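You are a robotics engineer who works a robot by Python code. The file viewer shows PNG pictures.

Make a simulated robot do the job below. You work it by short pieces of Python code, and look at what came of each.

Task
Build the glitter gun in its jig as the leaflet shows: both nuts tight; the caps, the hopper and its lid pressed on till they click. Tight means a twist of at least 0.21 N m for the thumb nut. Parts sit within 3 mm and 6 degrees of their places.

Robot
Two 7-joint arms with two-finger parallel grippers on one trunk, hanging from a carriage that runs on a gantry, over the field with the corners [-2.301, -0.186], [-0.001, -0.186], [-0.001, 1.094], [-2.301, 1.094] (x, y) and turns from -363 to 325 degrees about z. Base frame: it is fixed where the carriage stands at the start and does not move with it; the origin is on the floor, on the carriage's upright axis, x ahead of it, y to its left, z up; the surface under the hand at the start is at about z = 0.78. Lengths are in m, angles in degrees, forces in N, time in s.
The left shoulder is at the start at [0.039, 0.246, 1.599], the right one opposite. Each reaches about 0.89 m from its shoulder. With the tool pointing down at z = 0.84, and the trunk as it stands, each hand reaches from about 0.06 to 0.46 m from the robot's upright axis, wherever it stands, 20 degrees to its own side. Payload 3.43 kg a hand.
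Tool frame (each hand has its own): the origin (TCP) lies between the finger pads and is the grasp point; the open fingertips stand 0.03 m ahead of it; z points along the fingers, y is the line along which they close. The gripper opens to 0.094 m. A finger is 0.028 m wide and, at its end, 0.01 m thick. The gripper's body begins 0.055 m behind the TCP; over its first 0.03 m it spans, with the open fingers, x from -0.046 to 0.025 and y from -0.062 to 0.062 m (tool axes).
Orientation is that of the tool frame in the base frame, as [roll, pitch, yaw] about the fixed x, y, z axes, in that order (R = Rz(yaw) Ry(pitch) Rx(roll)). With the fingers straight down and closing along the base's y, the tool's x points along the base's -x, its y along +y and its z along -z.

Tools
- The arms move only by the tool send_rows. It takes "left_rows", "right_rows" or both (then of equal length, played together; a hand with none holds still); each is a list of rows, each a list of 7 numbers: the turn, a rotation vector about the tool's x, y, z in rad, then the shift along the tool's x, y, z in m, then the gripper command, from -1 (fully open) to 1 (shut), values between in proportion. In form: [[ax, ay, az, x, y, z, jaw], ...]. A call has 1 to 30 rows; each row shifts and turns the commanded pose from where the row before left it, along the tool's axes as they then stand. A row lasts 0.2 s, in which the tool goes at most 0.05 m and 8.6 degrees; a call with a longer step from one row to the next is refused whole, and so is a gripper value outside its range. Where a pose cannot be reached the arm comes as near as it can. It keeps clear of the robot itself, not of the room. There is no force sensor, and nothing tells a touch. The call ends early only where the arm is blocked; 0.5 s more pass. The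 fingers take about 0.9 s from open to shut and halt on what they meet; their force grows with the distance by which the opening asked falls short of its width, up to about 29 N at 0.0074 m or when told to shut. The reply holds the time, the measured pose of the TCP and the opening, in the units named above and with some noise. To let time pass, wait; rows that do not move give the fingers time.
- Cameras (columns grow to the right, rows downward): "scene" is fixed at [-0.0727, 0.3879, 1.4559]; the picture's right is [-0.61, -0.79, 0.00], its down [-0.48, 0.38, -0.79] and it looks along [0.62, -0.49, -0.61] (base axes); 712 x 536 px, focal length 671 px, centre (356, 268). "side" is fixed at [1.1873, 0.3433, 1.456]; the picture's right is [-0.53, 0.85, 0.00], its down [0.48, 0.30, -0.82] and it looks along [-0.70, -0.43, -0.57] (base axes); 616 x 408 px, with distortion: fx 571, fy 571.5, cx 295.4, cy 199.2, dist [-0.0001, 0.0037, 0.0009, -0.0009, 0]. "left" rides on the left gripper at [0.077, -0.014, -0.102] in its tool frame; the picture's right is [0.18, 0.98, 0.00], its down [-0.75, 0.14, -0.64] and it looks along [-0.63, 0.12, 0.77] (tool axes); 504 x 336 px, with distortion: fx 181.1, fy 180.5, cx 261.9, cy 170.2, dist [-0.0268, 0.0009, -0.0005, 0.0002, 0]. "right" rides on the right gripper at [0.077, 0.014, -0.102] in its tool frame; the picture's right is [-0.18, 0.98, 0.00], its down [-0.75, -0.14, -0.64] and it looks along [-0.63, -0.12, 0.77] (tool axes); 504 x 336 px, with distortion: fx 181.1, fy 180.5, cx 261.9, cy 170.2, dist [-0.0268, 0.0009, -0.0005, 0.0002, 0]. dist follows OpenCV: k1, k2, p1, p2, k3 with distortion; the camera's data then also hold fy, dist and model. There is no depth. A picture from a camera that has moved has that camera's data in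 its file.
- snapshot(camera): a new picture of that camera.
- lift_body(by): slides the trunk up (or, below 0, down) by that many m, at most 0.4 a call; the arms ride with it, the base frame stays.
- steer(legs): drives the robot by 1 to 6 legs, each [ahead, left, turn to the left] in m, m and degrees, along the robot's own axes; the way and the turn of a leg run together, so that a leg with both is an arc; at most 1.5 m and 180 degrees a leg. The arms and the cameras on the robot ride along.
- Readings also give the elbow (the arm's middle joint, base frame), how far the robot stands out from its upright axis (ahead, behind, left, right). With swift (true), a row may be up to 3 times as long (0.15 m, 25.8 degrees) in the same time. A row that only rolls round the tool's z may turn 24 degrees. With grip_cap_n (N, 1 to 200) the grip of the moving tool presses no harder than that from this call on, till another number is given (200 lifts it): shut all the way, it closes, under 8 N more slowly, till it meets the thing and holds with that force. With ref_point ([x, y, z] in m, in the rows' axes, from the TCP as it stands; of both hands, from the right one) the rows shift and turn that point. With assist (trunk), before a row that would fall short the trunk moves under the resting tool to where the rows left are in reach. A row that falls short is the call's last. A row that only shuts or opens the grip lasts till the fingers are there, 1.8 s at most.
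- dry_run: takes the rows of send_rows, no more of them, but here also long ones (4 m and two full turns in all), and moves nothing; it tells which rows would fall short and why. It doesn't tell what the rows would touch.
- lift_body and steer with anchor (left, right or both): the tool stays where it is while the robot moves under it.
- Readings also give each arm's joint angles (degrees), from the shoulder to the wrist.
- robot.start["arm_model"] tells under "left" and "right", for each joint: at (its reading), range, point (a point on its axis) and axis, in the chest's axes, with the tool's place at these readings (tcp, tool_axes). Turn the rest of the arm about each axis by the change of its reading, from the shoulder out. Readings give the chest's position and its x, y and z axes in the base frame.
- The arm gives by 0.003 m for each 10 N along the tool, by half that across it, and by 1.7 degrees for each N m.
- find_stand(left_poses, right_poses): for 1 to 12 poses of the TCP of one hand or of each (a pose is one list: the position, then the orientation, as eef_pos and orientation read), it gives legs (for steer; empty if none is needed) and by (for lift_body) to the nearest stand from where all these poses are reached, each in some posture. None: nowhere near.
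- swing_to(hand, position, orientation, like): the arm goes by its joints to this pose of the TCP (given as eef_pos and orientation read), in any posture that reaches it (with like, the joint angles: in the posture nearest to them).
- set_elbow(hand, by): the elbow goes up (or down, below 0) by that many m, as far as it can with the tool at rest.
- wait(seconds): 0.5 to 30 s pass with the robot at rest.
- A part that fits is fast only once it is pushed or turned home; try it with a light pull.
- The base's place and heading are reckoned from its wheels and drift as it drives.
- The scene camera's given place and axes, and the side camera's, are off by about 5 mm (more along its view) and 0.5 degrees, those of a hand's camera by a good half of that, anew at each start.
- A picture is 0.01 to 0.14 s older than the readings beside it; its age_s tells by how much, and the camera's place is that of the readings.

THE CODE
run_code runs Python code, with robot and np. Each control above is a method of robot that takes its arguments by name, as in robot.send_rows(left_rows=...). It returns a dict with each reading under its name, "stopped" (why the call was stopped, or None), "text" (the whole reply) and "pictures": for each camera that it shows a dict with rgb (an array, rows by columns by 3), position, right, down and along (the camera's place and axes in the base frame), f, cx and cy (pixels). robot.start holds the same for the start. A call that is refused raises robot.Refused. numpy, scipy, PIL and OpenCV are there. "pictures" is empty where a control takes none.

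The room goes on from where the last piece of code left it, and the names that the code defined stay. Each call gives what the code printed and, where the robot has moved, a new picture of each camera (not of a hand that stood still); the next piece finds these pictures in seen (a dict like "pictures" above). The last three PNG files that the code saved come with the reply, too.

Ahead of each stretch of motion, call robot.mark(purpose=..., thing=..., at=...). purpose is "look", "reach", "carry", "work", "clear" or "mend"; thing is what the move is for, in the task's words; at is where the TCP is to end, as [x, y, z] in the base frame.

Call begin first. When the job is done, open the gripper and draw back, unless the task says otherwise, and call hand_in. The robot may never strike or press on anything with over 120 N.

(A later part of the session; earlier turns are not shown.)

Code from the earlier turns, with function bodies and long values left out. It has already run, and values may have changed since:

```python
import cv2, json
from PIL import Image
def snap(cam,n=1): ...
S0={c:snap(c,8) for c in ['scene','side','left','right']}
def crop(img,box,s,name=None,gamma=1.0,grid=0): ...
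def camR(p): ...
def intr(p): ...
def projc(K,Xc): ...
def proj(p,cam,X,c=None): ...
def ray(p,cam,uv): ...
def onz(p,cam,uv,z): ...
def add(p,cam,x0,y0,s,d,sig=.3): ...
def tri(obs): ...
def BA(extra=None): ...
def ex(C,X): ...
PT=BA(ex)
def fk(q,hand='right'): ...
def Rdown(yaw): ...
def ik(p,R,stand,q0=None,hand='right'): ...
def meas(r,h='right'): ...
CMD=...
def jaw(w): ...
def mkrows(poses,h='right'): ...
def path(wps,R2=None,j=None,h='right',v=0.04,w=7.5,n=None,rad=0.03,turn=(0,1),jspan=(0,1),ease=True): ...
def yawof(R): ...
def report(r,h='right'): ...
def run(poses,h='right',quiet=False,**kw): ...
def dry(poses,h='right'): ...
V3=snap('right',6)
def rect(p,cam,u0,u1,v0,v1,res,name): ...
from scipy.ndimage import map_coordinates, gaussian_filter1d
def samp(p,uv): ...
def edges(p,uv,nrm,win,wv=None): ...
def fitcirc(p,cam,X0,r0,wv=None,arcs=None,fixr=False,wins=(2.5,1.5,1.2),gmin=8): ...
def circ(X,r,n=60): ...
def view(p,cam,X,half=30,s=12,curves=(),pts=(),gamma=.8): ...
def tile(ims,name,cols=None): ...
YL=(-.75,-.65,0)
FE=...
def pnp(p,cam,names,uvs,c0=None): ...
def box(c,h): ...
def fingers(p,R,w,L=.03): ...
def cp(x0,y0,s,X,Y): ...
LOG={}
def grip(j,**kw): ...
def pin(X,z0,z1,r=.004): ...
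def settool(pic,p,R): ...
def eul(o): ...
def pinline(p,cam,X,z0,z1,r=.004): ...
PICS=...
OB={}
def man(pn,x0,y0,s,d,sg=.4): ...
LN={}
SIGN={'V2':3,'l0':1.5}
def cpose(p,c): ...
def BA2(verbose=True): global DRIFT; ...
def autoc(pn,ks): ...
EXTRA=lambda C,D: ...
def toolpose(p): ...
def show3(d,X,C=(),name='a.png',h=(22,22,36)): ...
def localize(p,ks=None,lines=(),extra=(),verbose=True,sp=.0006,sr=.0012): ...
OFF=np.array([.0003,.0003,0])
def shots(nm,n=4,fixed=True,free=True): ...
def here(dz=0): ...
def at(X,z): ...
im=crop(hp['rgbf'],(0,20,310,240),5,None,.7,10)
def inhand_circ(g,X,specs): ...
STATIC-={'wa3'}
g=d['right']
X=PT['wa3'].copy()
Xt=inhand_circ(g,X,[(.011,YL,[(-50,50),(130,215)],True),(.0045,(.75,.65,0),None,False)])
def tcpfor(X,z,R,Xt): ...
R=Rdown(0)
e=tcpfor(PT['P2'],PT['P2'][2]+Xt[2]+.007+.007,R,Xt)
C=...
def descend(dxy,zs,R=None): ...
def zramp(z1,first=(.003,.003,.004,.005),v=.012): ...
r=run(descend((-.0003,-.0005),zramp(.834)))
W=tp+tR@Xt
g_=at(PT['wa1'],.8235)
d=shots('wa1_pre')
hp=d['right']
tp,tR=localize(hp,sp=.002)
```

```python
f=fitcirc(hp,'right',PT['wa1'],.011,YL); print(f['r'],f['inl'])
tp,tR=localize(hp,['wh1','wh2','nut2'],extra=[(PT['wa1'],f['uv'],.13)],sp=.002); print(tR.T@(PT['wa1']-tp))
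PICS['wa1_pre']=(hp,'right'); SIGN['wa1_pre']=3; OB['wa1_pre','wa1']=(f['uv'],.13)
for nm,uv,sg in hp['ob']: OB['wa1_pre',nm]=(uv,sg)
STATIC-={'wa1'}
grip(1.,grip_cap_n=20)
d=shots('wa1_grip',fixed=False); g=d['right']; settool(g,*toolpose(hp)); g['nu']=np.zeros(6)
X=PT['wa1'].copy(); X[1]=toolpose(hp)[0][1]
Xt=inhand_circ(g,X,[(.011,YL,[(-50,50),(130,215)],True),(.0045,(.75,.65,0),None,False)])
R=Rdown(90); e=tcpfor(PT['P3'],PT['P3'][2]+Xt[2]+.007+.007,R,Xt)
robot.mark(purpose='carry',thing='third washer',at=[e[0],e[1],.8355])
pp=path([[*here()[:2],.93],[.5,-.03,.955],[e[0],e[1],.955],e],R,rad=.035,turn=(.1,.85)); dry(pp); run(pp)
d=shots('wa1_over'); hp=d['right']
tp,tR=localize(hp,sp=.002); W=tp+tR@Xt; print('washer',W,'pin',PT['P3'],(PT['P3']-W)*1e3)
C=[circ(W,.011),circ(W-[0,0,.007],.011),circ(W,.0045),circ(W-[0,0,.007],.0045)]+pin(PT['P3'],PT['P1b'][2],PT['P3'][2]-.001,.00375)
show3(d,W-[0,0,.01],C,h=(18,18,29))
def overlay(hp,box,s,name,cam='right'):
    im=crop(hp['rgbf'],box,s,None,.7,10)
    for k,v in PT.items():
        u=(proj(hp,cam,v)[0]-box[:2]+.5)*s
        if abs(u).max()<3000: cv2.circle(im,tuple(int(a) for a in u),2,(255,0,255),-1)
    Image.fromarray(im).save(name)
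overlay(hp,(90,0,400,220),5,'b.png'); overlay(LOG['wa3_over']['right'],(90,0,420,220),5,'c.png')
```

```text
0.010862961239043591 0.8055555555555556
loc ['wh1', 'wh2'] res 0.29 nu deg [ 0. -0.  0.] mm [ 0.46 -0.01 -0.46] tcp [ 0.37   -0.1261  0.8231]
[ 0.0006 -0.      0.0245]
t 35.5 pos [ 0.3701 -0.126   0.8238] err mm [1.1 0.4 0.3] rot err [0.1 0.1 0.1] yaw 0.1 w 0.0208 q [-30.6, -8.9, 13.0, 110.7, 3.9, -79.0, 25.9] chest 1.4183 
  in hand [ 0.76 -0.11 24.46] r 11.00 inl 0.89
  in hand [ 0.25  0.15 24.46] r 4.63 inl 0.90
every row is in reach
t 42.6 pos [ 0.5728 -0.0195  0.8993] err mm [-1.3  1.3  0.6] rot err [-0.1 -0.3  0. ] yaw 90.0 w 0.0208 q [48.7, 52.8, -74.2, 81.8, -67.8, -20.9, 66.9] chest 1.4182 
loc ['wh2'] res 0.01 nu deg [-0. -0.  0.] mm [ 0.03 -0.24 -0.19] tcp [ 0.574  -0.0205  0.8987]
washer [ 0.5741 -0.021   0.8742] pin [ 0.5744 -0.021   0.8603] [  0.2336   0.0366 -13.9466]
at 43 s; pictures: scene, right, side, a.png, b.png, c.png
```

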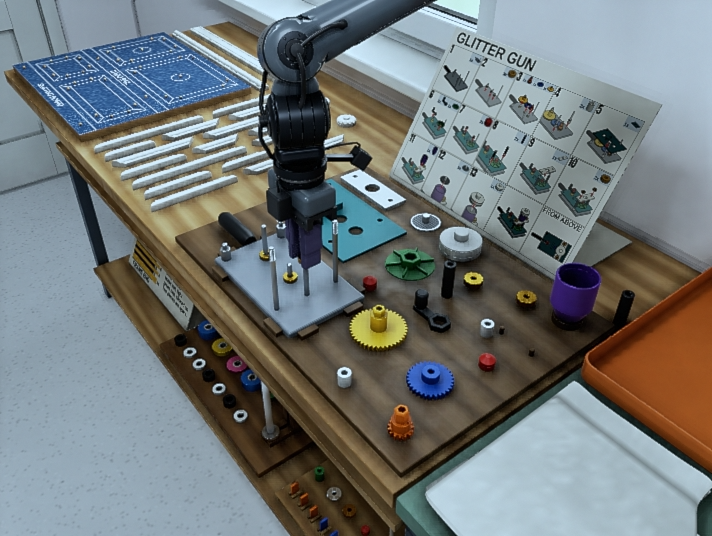

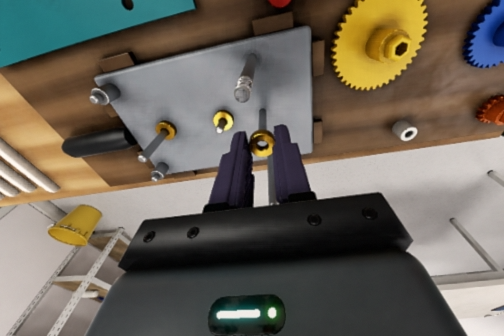

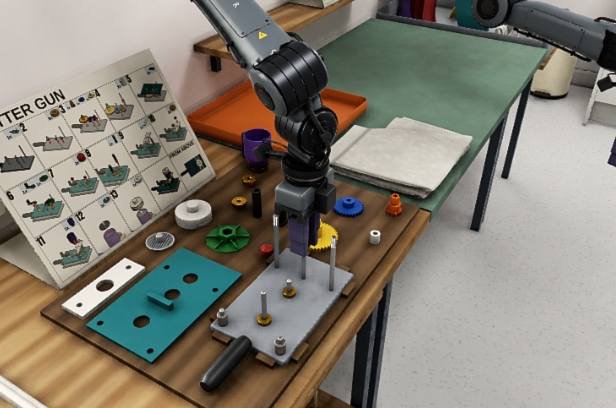

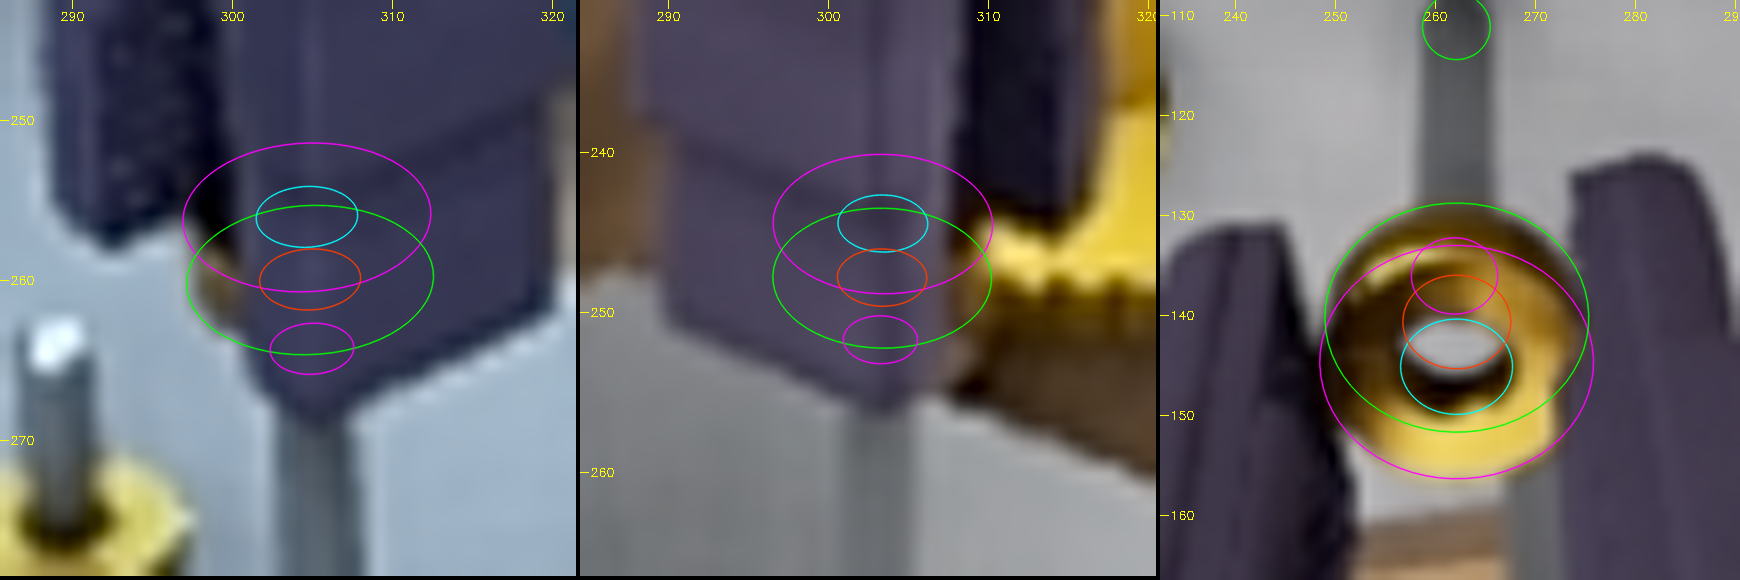

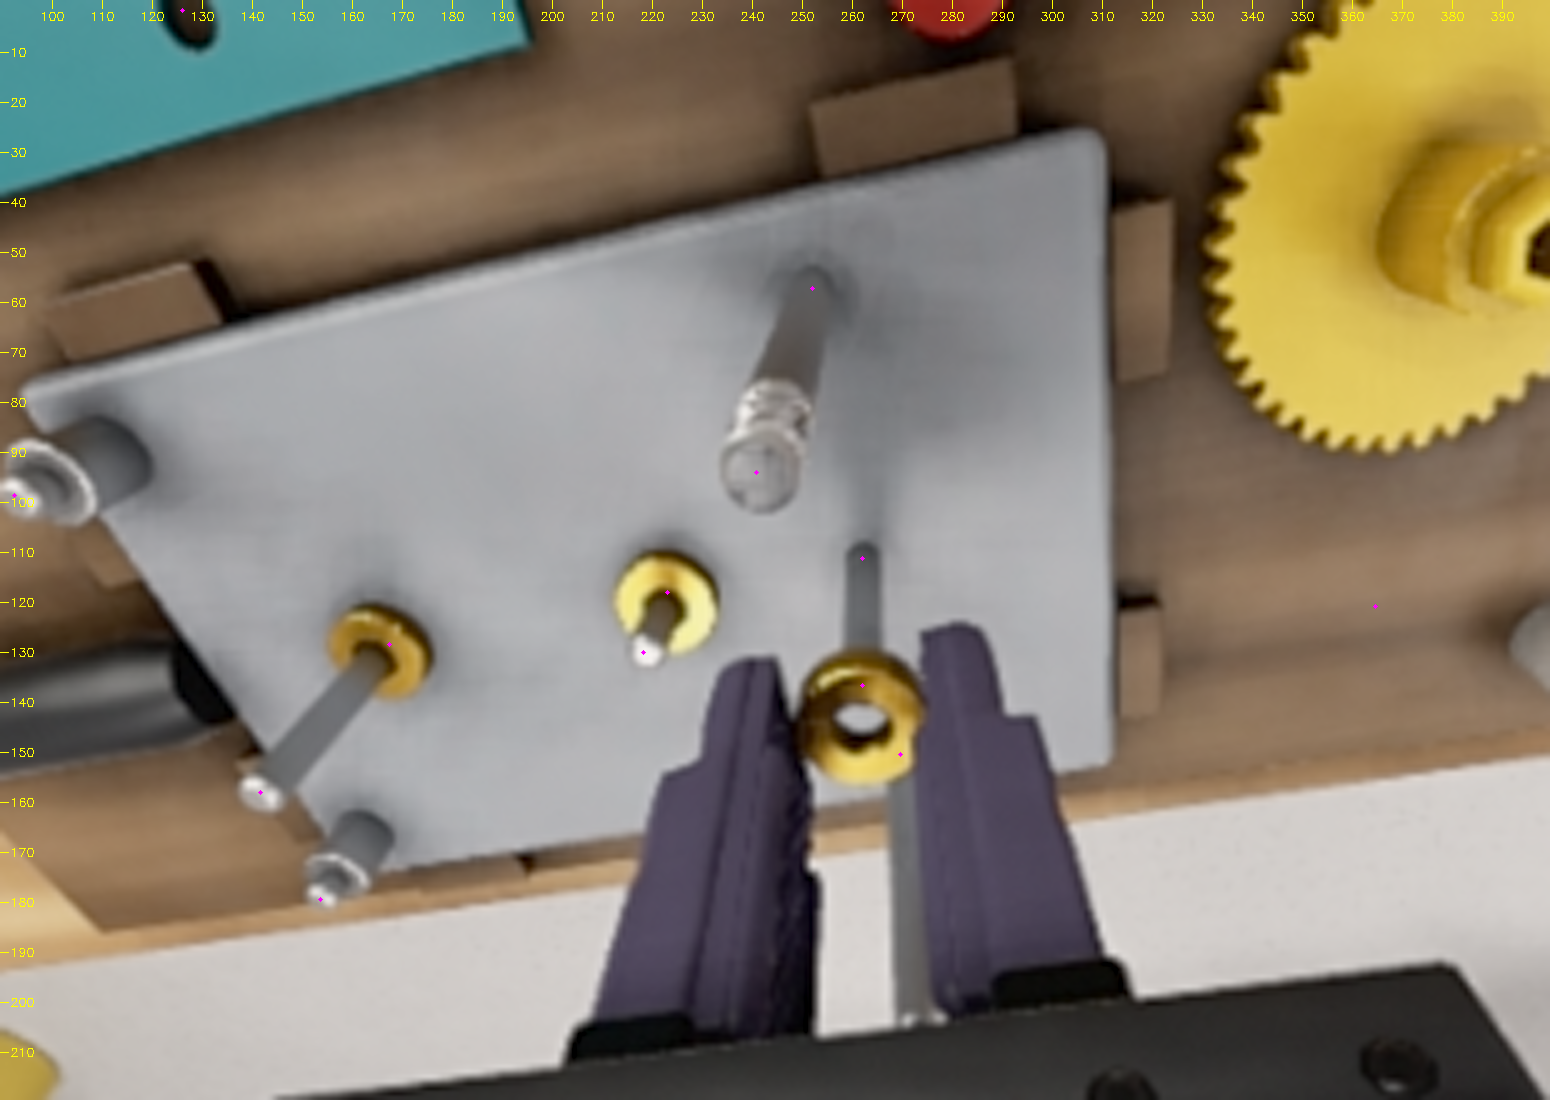

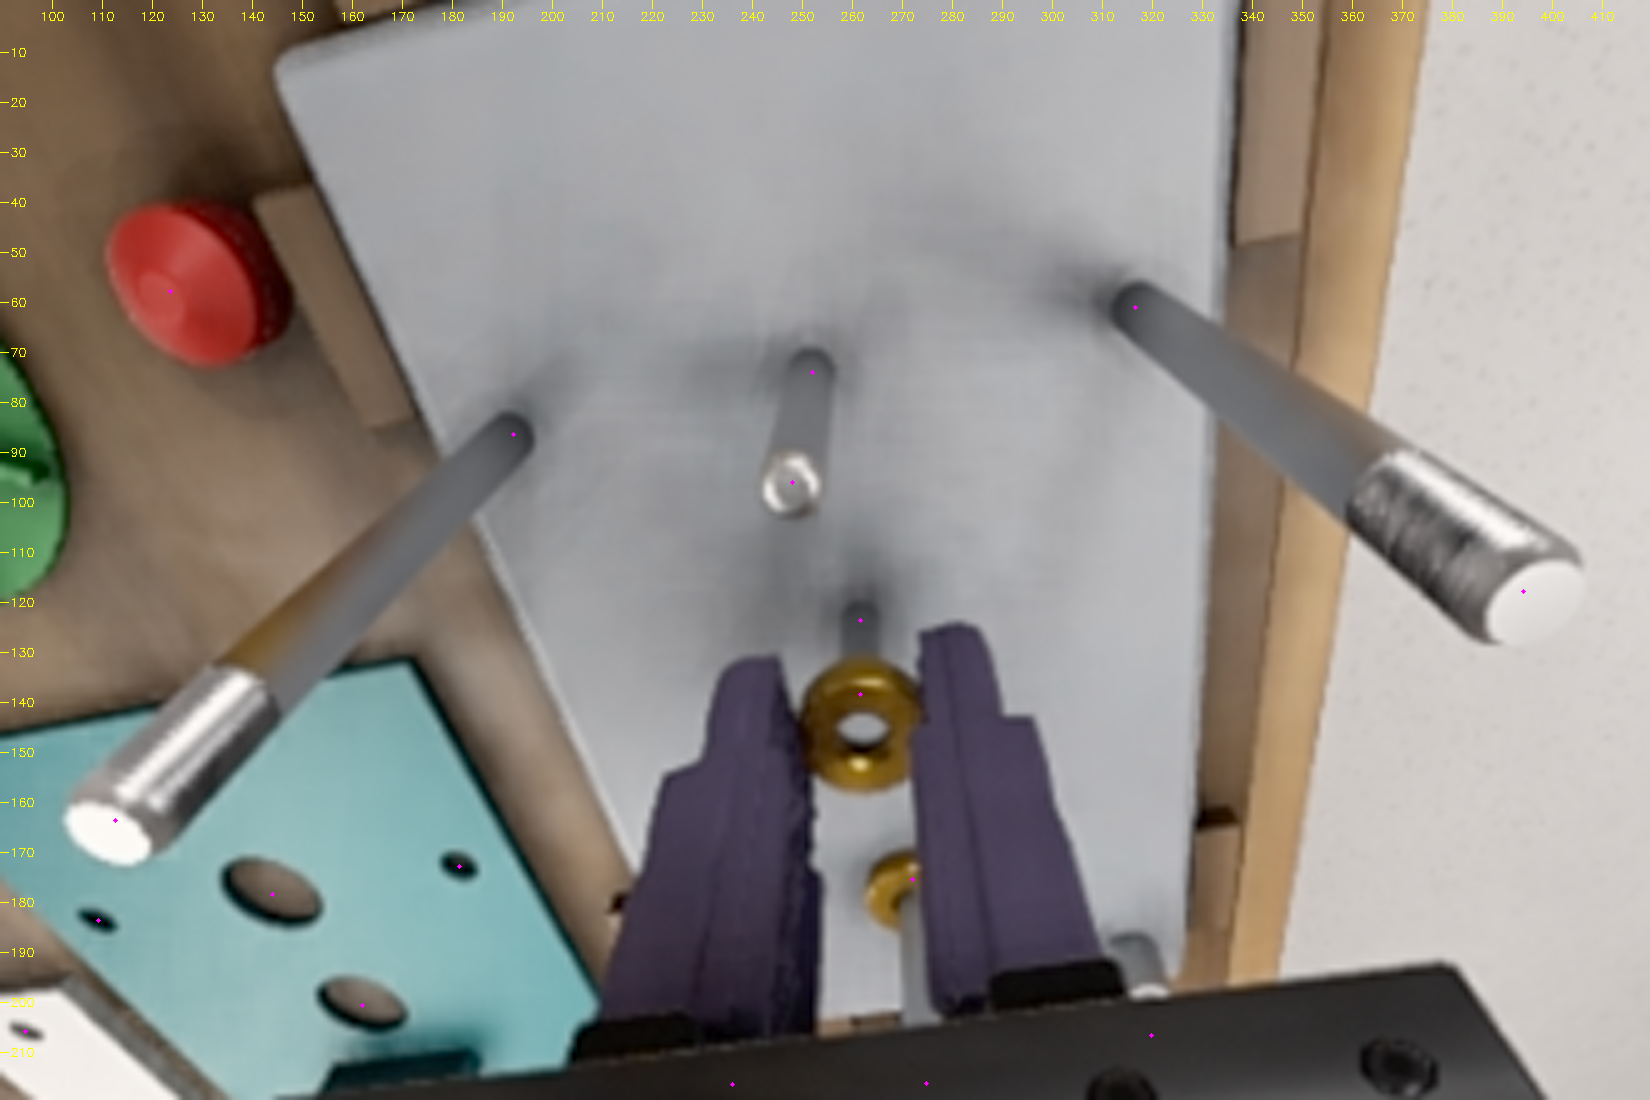

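```python
p3=LOG['wa3_over']['right']
PICS['wa3_over']=(p3,'right'); PICS['wa1_over']=(hp,'right'); SIGN['wa3_over']=3; SIGN['wa1_over']=3
for pn in['wa3_over','wa1_over']:
    for nm,uv,sg in PICS[pn][0]['ob']: OB[pn,nm]=(uv,sg)
man('wa3_over',90,0,5,dict(Rm=(108,832),Rp=(1536,603),P3=(792,487),red1=(160,297)),.25)
man('wa1_over',90,0,5,dict(Rm=(760,474),P2=(647,654),P1=(260,795),Qm=(17,497),Qp=(320,897)),.3)
for pn,k,z0,z1 in [('wa3_over','Rm',.812,.85),('wa3_over','Rp',.812,.86),('wa3_over','P3',.812,.84),('wa1_over','P3',.812,.845),('wa1_over','P1',.825,.85),('wa1_over','Rm',.83,.87)]:
    f=pinline(*PICS[pn],PT[k],z0,z1,.00375); print(pn,k,round(f['off'],2),round(f['r']*1e3,2),round(f['q'])); LN[pn,k]=f
BA2()
for k in ['P1','P2','P3','Rm','Rp','Qm','Qp','P1b']: print(k,PT[k])
g=LOG['wa1_grip']['right']; settool(g,*toolpose(PICS['wa1_pre'][0]))
X=PT['wa1'].copy()
Xt=inhand_circ(g,X,[(.011,YL,[(-50,50),(130,215)],True),(.0045,(.75,.65,0),None,False)])
tp,tR=toolpose(hp); W=tp+tR@Xt; print('washer',W,'pin',PT['P3'],(PT['P3']-W)*1e3,'tcp',tp,CMD['right'][0])
```

```text
wa3_over Rm 0.13 3.82 13
wa3_over Rp -0.03 3.94 26
wa3_over P3 0.02 3.88 13
wa1_over P3 0.15 3.82 42
wa1_over P1 0.31 3.79 38
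wa1_over Rm 0.28 3.88 20
rms 0.5935469748845649 [(('r0', 'red1'), array([0.5, 3.7])), (('l0', 'red1'), array([-4.2,  0. ]))] lines [-0.6 -0.2 -0.4  0.3  0.4  0.  -0.1  0.4  0.2 -0.2  0.5  0.2  0.  -0.3  0.2]
hand-eye deg [-0.0203  0.1554  0.0034] mm [-0.4885 -1.7409  0.7543] sd [0.0672 0.0758 0.0817] [0.6051 0.6054 0.6826] drift [ 0.0009  0.0008 -0.0006]
  r0 [ 0.02  0.07 -0.03] [0.71 0.59 0.01]
  l0 [-0.02  0.   -0.06] [ 0.97  0.53 -0.06]
  V1 [0.03 0.05 0.01] [0.05 0.02 0.02]
  V2 [-0.08 -0.03  0.01] [0.28 0.08 0.36]
  V3 [-0.02 -0.02 -0.03] [-0.72  0.51  0.98]
  wa2_pre [0.01 0.01 0.01] [ 0.44 -0.07 -0.15]
  wa2_over [-0.02 -0.03  0.04] [-0.36 -0.46  0.17]
  wa3_pre [-0.01  0.01 -0.07] [-0.32 -1.07 -0.96]
  wa2_in [ 0.02 -0.14  0.02] [ 0.67  0.49 -0.68]
  wa2_down [ 0.01 -0.02  0.01] [-0.28  0.09  0.06]
  wa1_pre [-0.   -0.01  0.  ] [ 0.32 -0.01 -0.21]
  wa3_over [-0.04 -0.16 -0.02] [ 0.35  0.28 -0.77]
  wa1_over [0.01 0.05 0.  ] [ 0.04 -0.11  0.06]
P1 sd [0.6434 0.6297 0.6764]
P1 [ 0.6887 -0.0209  0.8637]
P2 [ 0.619  -0.021   0.8324]
P3 [ 0.5741 -0.021   0.8604]
Rm [ 0.5739 -0.0737  0.913 ]
Rp [0.5739 0.0321 0.913 ]
Qm [ 0.7246 -0.0732  0.831 ]
Qp [0.7245 0.0305 0.831 ]
P1b [ 0.6887 -0.0209  0.8034]
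  in hand [ 1.   -0.01 24.71] r 11.00 inl 0.94
  in hand [ 0.49  0.24 24.71] r 4.64 inl 0.89
washer [ 0.574  -0.0211  0.8742] pin [ 0.5741 -0.021   0.8604] [  0.0514   0.1584 -13.8813] tcp [ 0.574  -0.0203  0.8989] [ 0.5741 -0.0208  0.8987]
at 43 s; pictures: none, as the robot has not moved
```

```python
r=run(descend((0,0),zramp(.851)))
assert abs(r['right_eef_pos'][2]-.851)<.003
r=run(path([[*here()[:2],.8352]],v=.012))
d=shots('wa1_down'); tp,tR=toolpose(d['right']); W=tp+tR@Xt
show3(d,W+[0,0,.04],[circ(W,.011)],h=(48,48,72))
```

```text
t 44.7 pos [ 0.574  -0.0212  0.8512] err mm [-0.1 -0.4  0.2] rot err [-0.2 -0.3  0. ] yaw 90.0 w 0.0208 q [45.7, 48.8, -75.7, 73.7, -61.5, -20.7, 61.5] chest 1.4182 
t 45.6 pos [ 0.5738 -0.0201  0.8378] err mm [-0.3  0.7  2.6] rot err [-0.2 -0.2  0. ] yaw 90.0 w 0.0208 q [44.9, 47.2, -76.2, 70.7, -59.6, -20.3, 59.7] chest 1.4182
at 46 s; pictures: scene, right, side, a.png
```

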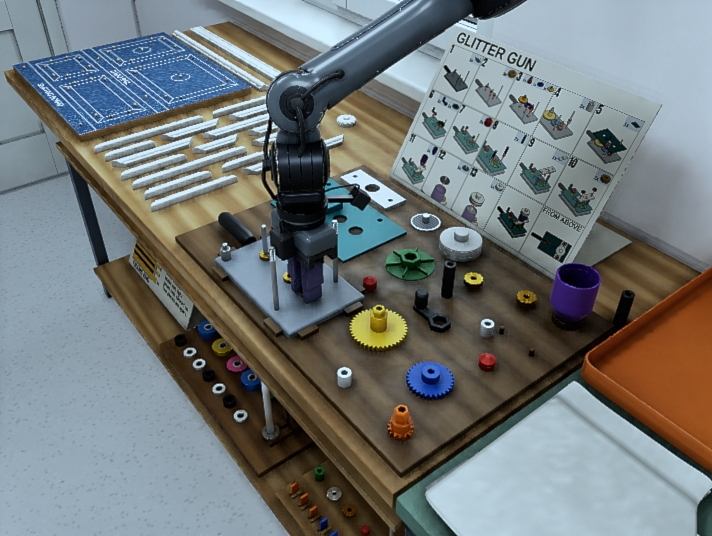

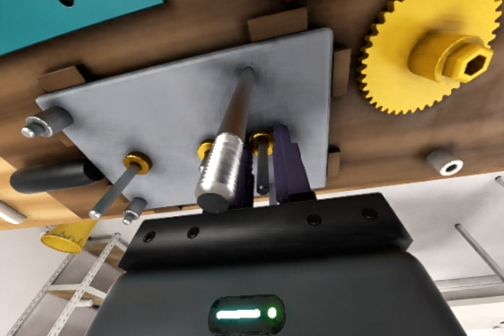

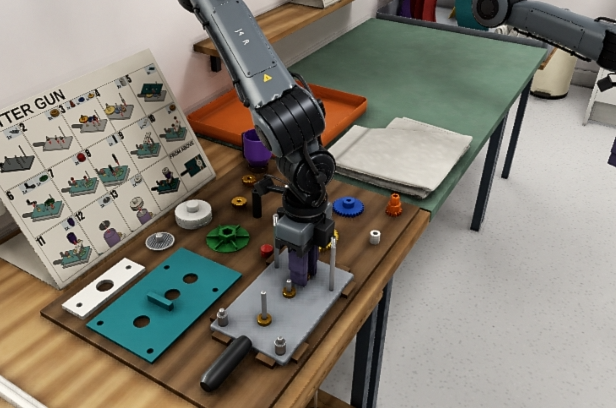

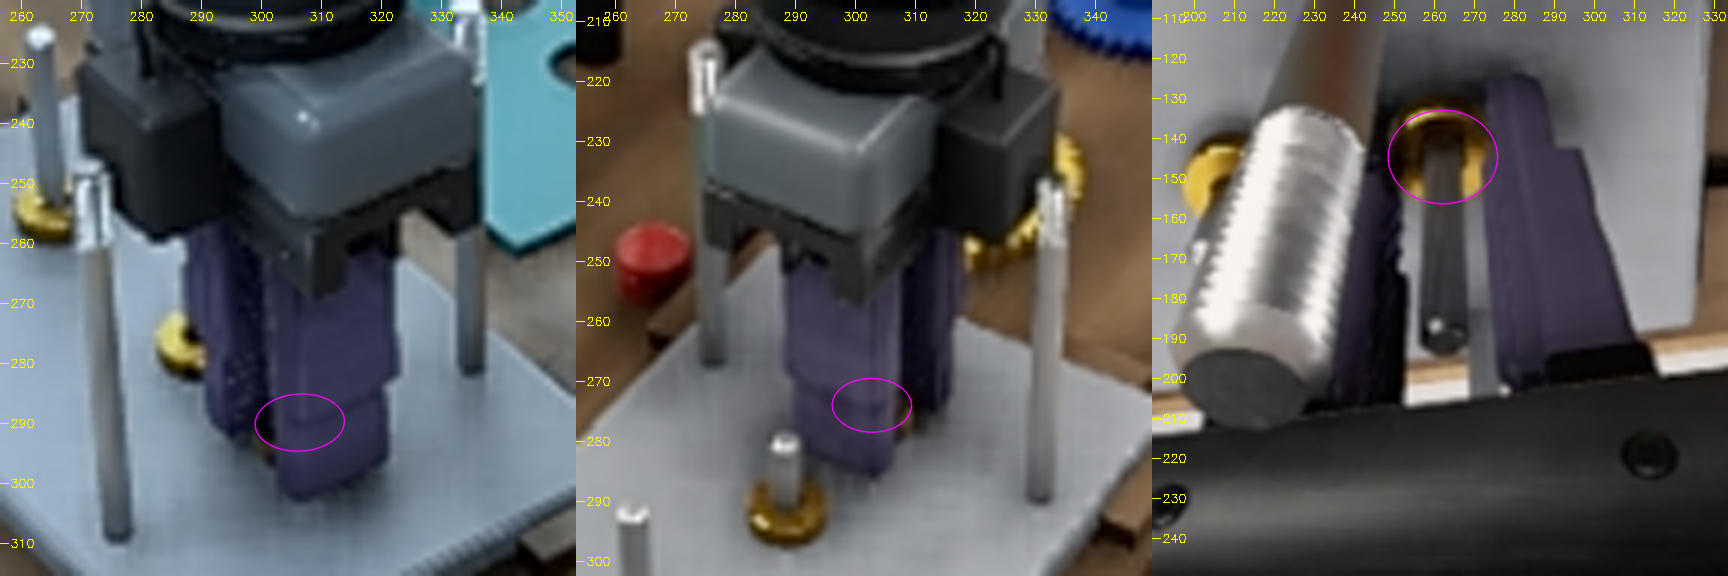

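```python
def top(p,cam,X,half=.05,res=.0002,gamma=.8,curves=()):
    # view from above: image right = +x, image up = +y
    g=np.arange(-half,half,res); U,V=np.meshgrid(g,-g)
    uv=proj(p,cam,np.c_[X[0]+U.ravel(),X[1]+V.ravel(),np.full(U.size,X[2])]).astype(np.float32).reshape(*U.shape,2)
    im=cv2.remap(p['rgbf'],uv[...,0],uv[...,1],cv2.INTER_CUBIC); im=(np.clip(im/255,0,1)**gamma*255).astype(np.uint8)
    for i,c in enumerate(curves):
        c=np.array(c); q=(np.c_[c[:,0]-X[0]+half,half-(c[:,1]-X[1])]/res*8).astype(np.int32); cv2.polylines(im,[q],False,[(255,0,255),(0,255,0),(0,255,255),(255,60,0)][i%4],1,cv2.LINE_AA,3)
    cv2.drawMarker(im,(len(g)//2,len(g)//2),(255,255,255),0,8)
    return im
def teeth(p,cam,X,r,Ns,arcs=((0,360),),ch=(.58,.58,.58)):
    a=np.concatenate([np.radians(np.arange(u,v,.5)) for u,v in arcs])
    I=np.mean([samp(p,proj(p,cam,np.array(X)+(r+dr)*np.c_[np.cos(a),np.sin(a),0*a]))@np.array(ch) for dr in(-.0005,0,.0005)],0)
    I=I-gaussian_filter1d(I,360/Ns[0]*2,mode='nearest')
    c=[(I*np.exp(1j*N*a)).mean() for N in Ns]; k=int(np.argmax(np.abs(c)))
    return Ns[k],round((np.degrees(np.angle(c[k]))/Ns[k])%(360/Ns[k]),2),round(abs(c[k]),1)
def Z(X,z): return np.array([X[0],X[1],z])
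po,pb,py,py2=PICS['wa3_pre'][0],PICS['wa1_pre'][0],V3,PICS['wa1_over'][0]
for z in(.797,.798,.799,.800,.801,.802):
    print(z,teeth(po,'right',Z(PT['org'],z),.0158,list(range(12,19)),((80,280),),(1,0,0)),teeth(pb,'right',Z(PT['blue'],z),.0305,list(range(26,35)),ch=(0,0,1)),teeth(py,'right',Z(PT['yel'],z),.0405,list(range(36,45)),((90,330),),(.7,.7,0)))
tile([top(po,'right',Z(PT['org'],.7995),.025,.0001,curves=[circ(PT['org'],.017)]),top(pb,'right',Z(PT['blue'],.7995),.04,.00016,curves=[circ(PT['blue'],.032)]),top(py,'right',Z(PT['yel'],.7995),.05,.0002,curves=[circ(PT['yel'],.042)]),
 top(po,'right',PT['org'],.02,.00008),top(pb,'right',PT['blue'],.02,.00008),top(PICS['wa2_pre'][0],'right',PT['yel'],.02,.00008)],'a.png',3)
tile([view(S0['scene'],'scene',Z(PT[k],.812),26,11,gamma=.9) for k in['org','yel']]+[view(LOG['wa1_down']['right'],'right',Z(PT['yel'],.812),72,4,gamma=1)],'b.png')
print(PT['org'],PT['blue'],PT['yel'])
```

```text
0.797 (15, np.float64(16.78), np.float64(21.7)) (29, np.float64(11.9), np.float64(12.3)) (40, np.float64(6.32), np.float64(22.5))
0.798 (15, np.float64(16.8), np.float64(22.2)) (30, np.float64(6.94), np.float64(17.1)) (40, np.float64(5.92), np.float64(28.2))
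0.799 (15, np.float64(16.81), np.float64(22.3)) (30, np.float64(7.02), np.float64(20.1)) (40, np.float64(5.58), np.float64(28.9))
0.8 (15, np.float64(16.82), np.float64(22.1)) (30, np.float64(7.08), np.float64(18.6)) (40, np.float64(5.26), np.float64(24.8))
0.801 (15, np.float64(16.83), np.float64(21.5)) (30, np.float64(7.12), np.float64(14.5)) (40, np.float64(4.97), np.float64(18.3))
0.802 (15, np.float64(16.82), np.float64(20.6)) (31, np.float64(2.64), np.float64(14.8)) (41, np.float64(8.32), np.float64(17.8))
[0.3055 0.0259 0.8314] [ 0.3419 -0.0566  0.8119] [ 0.4577 -0.0638  0.8347]
at 46 s; pictures: a.png, b.png
```

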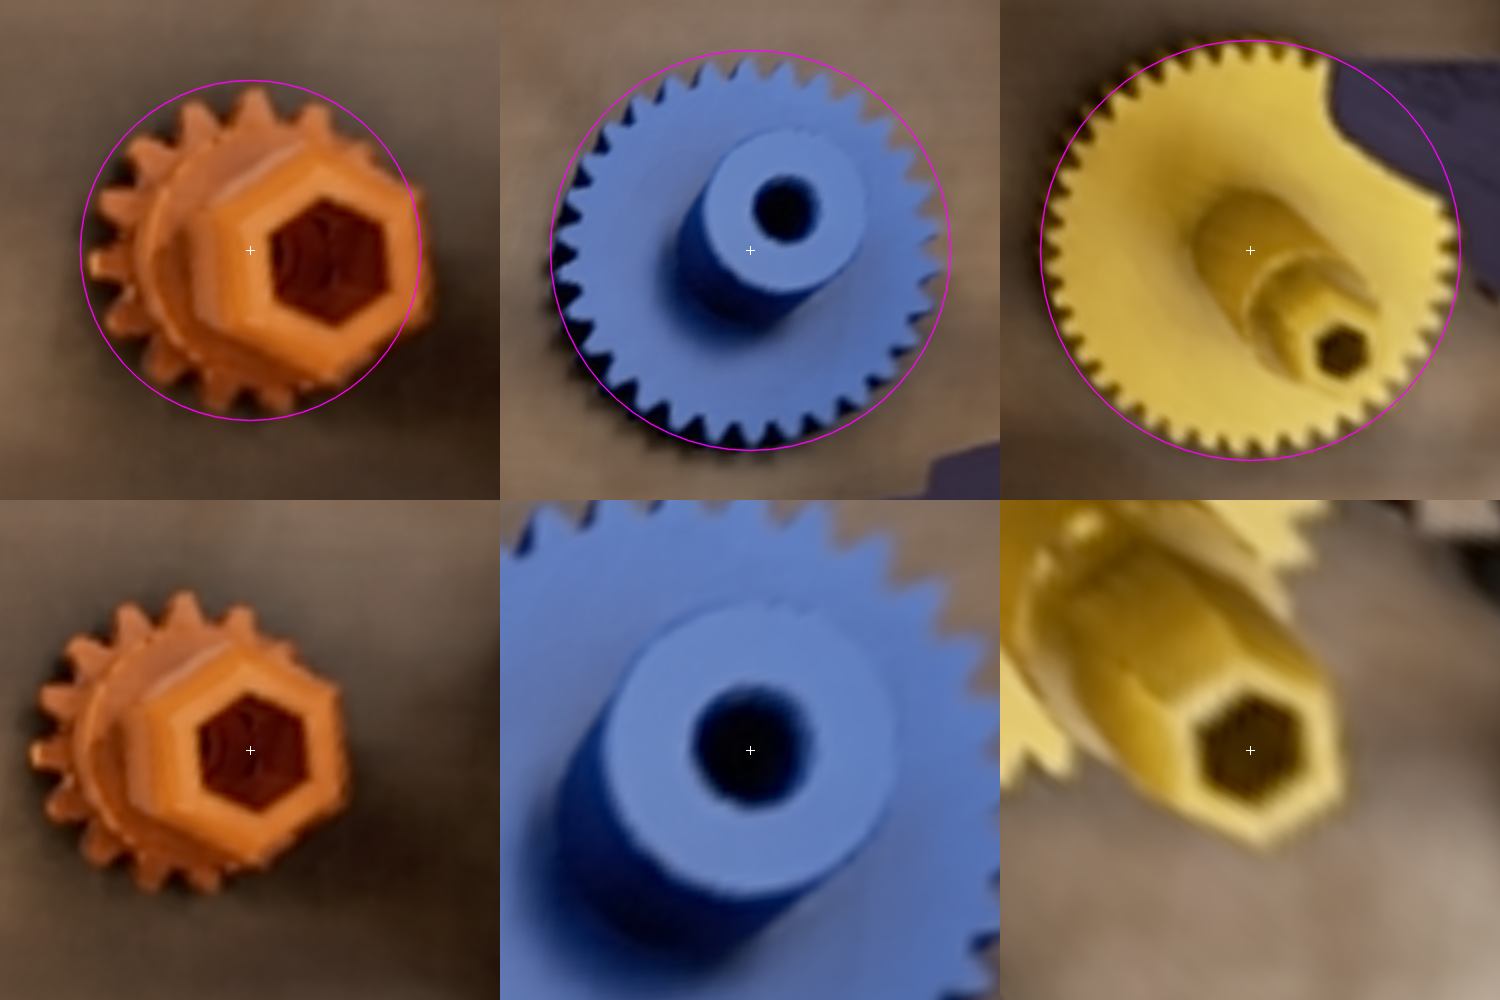

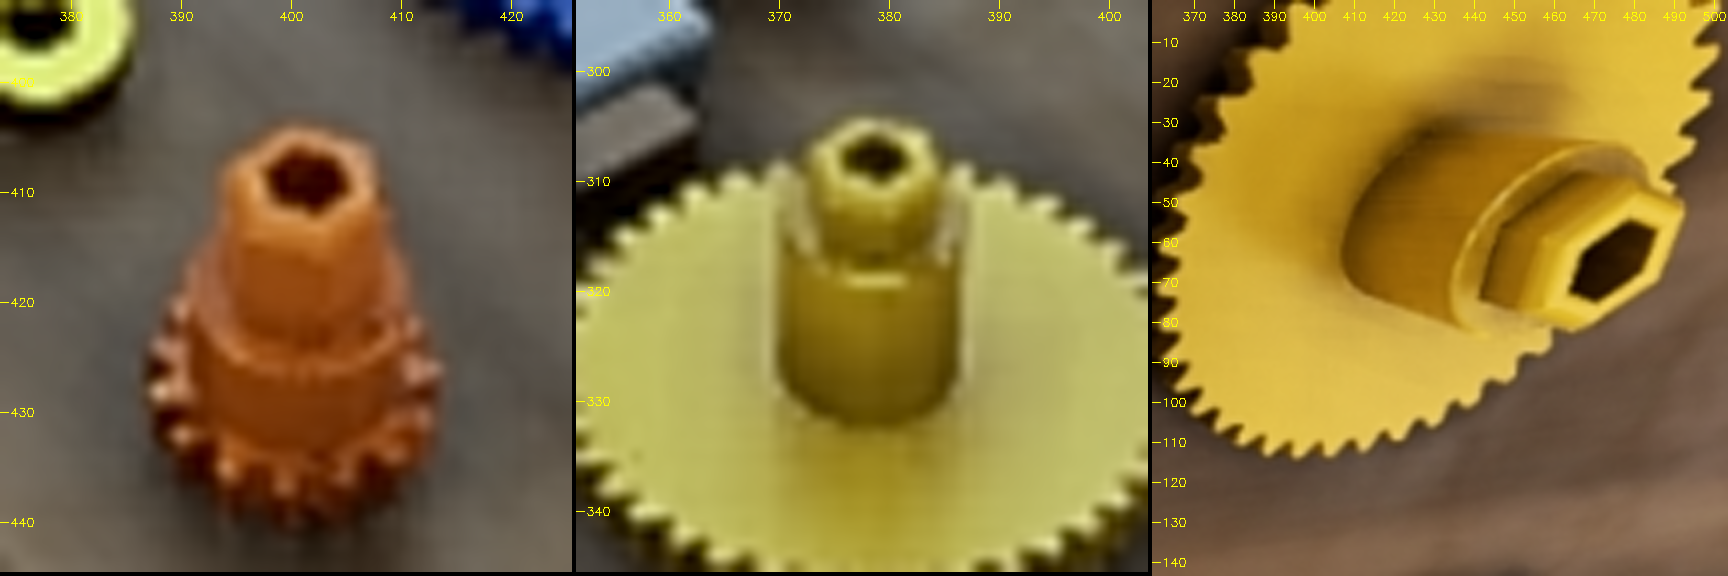

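```python
robot.mark(purpose='clear',thing='third washer',at=[*here(.12)])
grip(jaw(.031))
g_=at(PT['org'],.8465)+[0,.0008,0]
robot.mark(purpose='reach',thing='orange pinion',at=list(g_))
pp=path([[*here()[:2],.962],[.50,-.01,.962],[g_[0],g_[1],.93],g_],Rdown(34.8),rad=.03,turn=(.28,.85)); dry(pp); run(pp)
d=shots('org_pre'); hp=d['right']
overlay(hp,(60,0,400,220),4,'b.png')
tile([view(d['scene'],'scene',PT['P2b'],45,8),view(d['side'],'side',PT['P2b'],45,8)],'a.png')
```

```text
t 46.3 pos [ 0.5737 -0.0203  0.8377] err mm [-0.4  0.5  2.5] rot err [ 0.   0.  -0.1] yaw 89.9 w 0.031 q [44.9, 47.3, -76.1, 70.6, -59.5, -20.0, 59.5] chest 1.4182 
every row is in reach
t 50.1 pos [0.3057 0.0269 0.8466] err mm [0.5 0.5 0.1] rot err [-0.02 -0.14  0.1 ] yaw 34.9 w 0.031 q [46.1, 35.4, -95.0, 101.4, -63.5, -40.4, 158.4] chest 1.4196
at 50 s; pictures: scene, right, side, b.png, a.png
```

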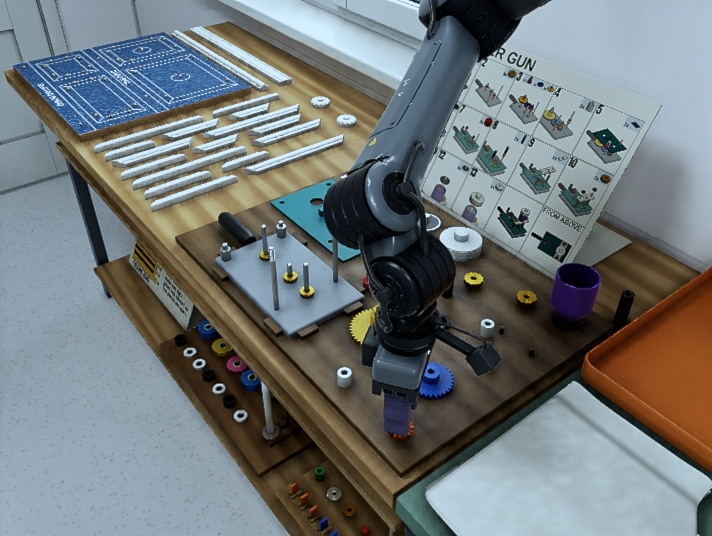

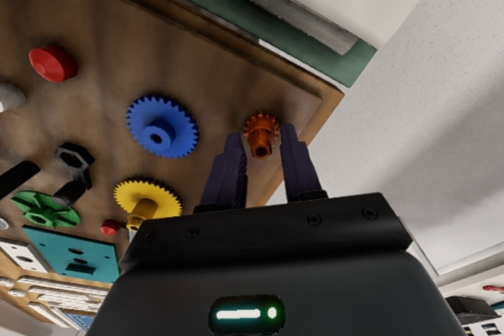

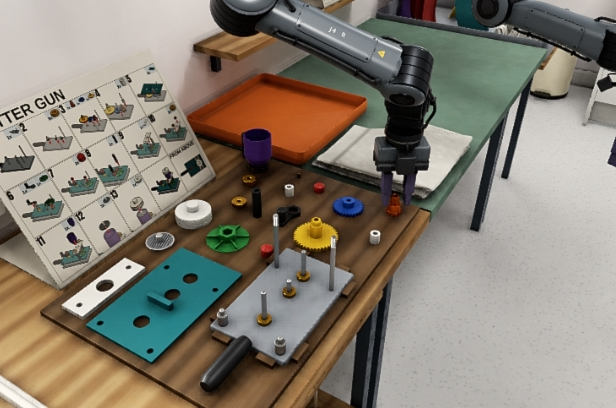

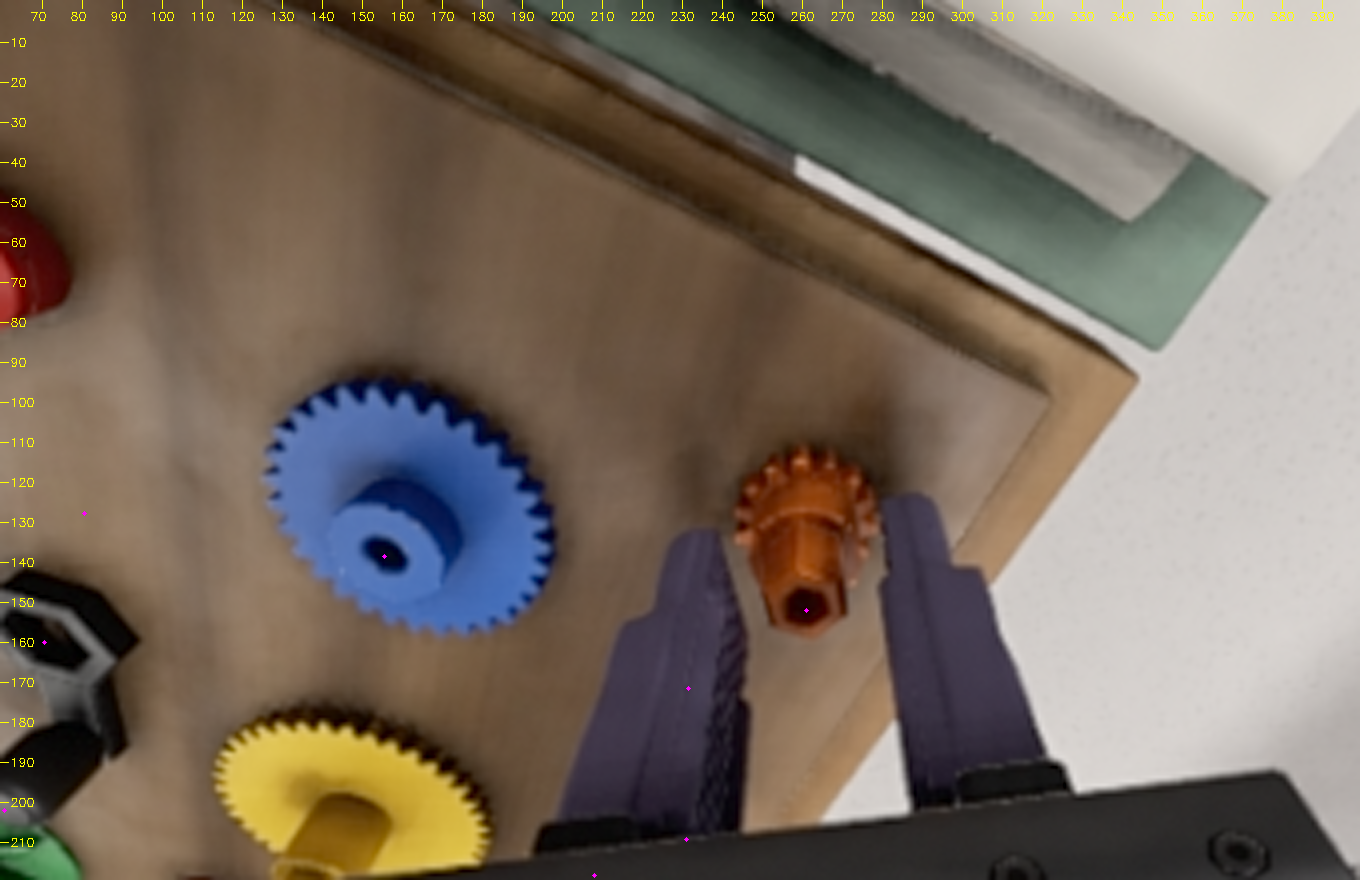

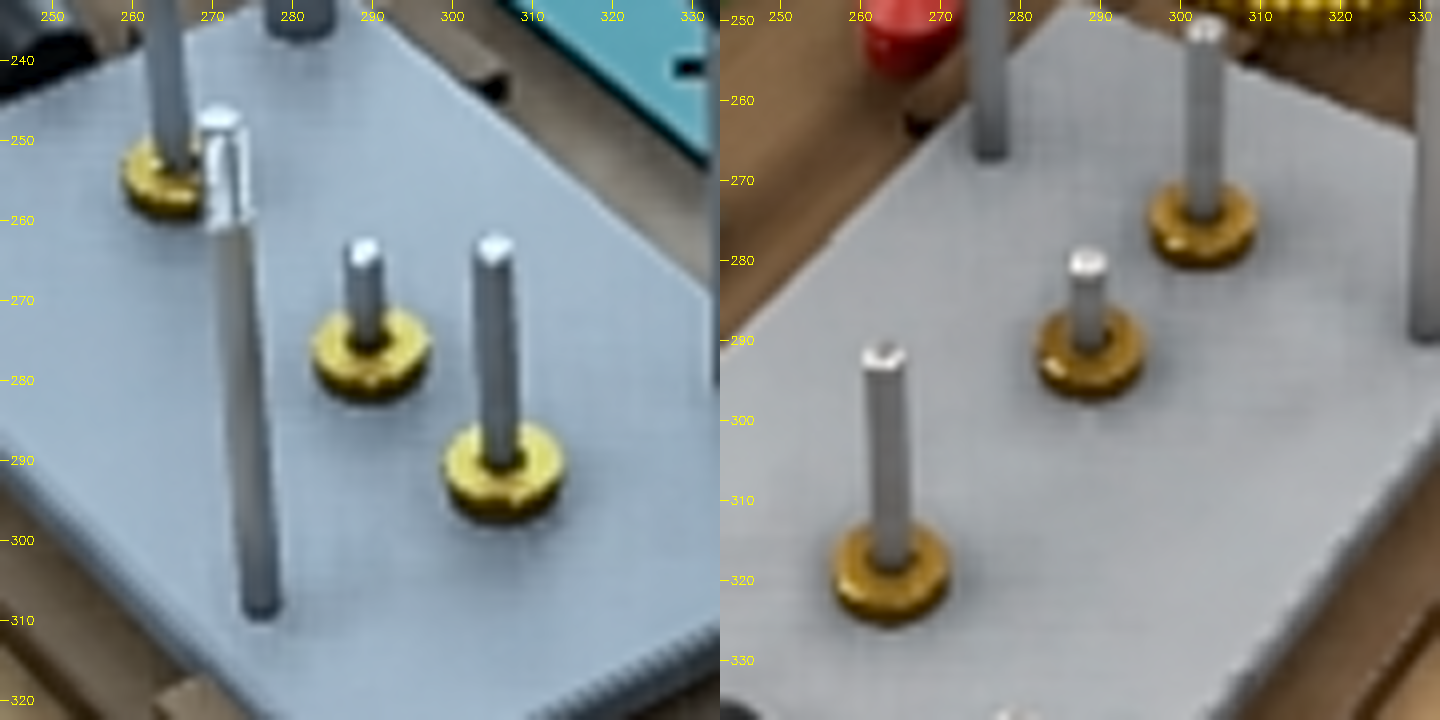

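```python
DK=(.6,.55,.58)
FE.update(org=(.0046,(.9,.4,0)),blue=(.0047,(0.3,.45,.85)),yel=(.0046,(.7,.7,.1)))
STATIC|={'org','blue','yel'}
# which is right at the last washer: reading or command?
q=LOG['wa1_down']['right']; localize(q,['yel','wh2'],lines=[('P1',.825,.85),('Rm',.83,.87)],sp=.003); print(LOG['wa1_down']['cmd'][0])
tp,tR=localize(hp,sp=.002); print('org in tool',tR.T@(PT['org']-tp))
STATIC-={'org'}
grip(1.,grip_cap_n=25)
d=shots('org_grip',fixed=False); g=d['right']; settool(g,*toolpose(hp)); g['nu']=np.zeros(6); localize(g,sp=.0005)
Xt=inhand_circ(g,PT['org'],[(.0046,FE['org'][1],None,False)])
print(teeth(g,'right',Z(PT['org'],.7992),.015,[15],((150,280),),(1,0,0)))
R=Rdown(18.0); HO=PT['org'][2]-.7917; e=tcpfor(PT['P3'],PT['P3'][2]+Xt[2]+HO+.006,R,Xt)
robot.mark(purpose='carry',thing='orange pinion',at=[e[0],e[1],.865])
pp=path([[*here()[:2],.93],[.47,-.015,.98],[e[0],e[1],.98],e],R,rad=.035,turn=(.3,.85)); dry(pp); run(pp)
d=shots('org_over'); hp=d['right']
overlay(hp,(90,0,420,220),4,'b.png')
tp,tR=localize(hp,sp=.002); W=tp+tR@Xt; print('part',W,'pin',PT['P3'],(PT['P3']-W)*1e3)
C=[circ(W,.0046),circ(W-[0,0,HO-.0075],.0163),circ(W-[0,0,HO],.0163)]+pin(PT['P3'],PT['P1b'][2],PT['P3'][2]-.001,.0039)
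show3(d,W-[0,0,.035],C,h=(24,24,36))
```

```text
loc ['wh2'] res 0.14 nu deg [ 0.   -0.   -0.06] mm [-0.08  0.05 -0.54] tcp [ 0.5742 -0.0203  0.8353]
[ 0.5741 -0.0208  0.8352]
loc ['H3', 'H2', 'b3', 'blue', 'cC', 'b2', 'cD', 'org', 'yel'] res 0.64 nu deg [ 0.01  0.03 -0.01] mm [0.09 0.19 0.6 ] tcp [0.3056 0.0269 0.8471]
org in tool [ 0.0007 -0.0008  0.0158]
t 51.3 pos [0.3058 0.0266 0.8466] err mm [0.6 0.2 0.1] rot err [-0.02 -0.14  0.1 ] yaw 34.9 w 0.0151 q [46.1, 35.4, -95.0, 101.5, -63.5, -40.4, 158.4] chest 1.4196 
loc ['H3', 'H2', 'b3', 'blue', 'cC', 'b2', 'cD', 'yel'] res 0.73 nu deg [-0.    0.01  0.01] mm [-0.19 -0.22  0.09] tcp [0.3054 0.0267 0.8472]
  in hand [ 1.06 -0.26 15.84] r 4.86 inl 0.38
(15, np.float64(13.61), np.float64(12.3))
every row is in reach
t 54.5 pos [ 0.5755 -0.0194  0.9221] err mm [0.8 1.3 0.2] rot err [-0.  -0.   0.3] yaw 18.3 w 0.0151 q [59.0, 55.1, -86.8, 85.9, -65.9, -15.5, 144.0] chest 1.418 
loc ['H1', 'H3', 'H2', 'b3', 'cC', 'cB', 'b2', 'cD', 'b1'] res 0.31 nu deg [ 0.01 -0.01  0.  ] mm [0.21 0.89 0.28] tcp [ 0.5753 -0.0193  0.9222]
part [ 0.5744 -0.0198  0.9064] pin [ 0.5741 -0.021   0.8604] [ -0.3469  -1.137  -46.0106]
at 55 s; pictures: scene, right, side, b.png, a.png
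```

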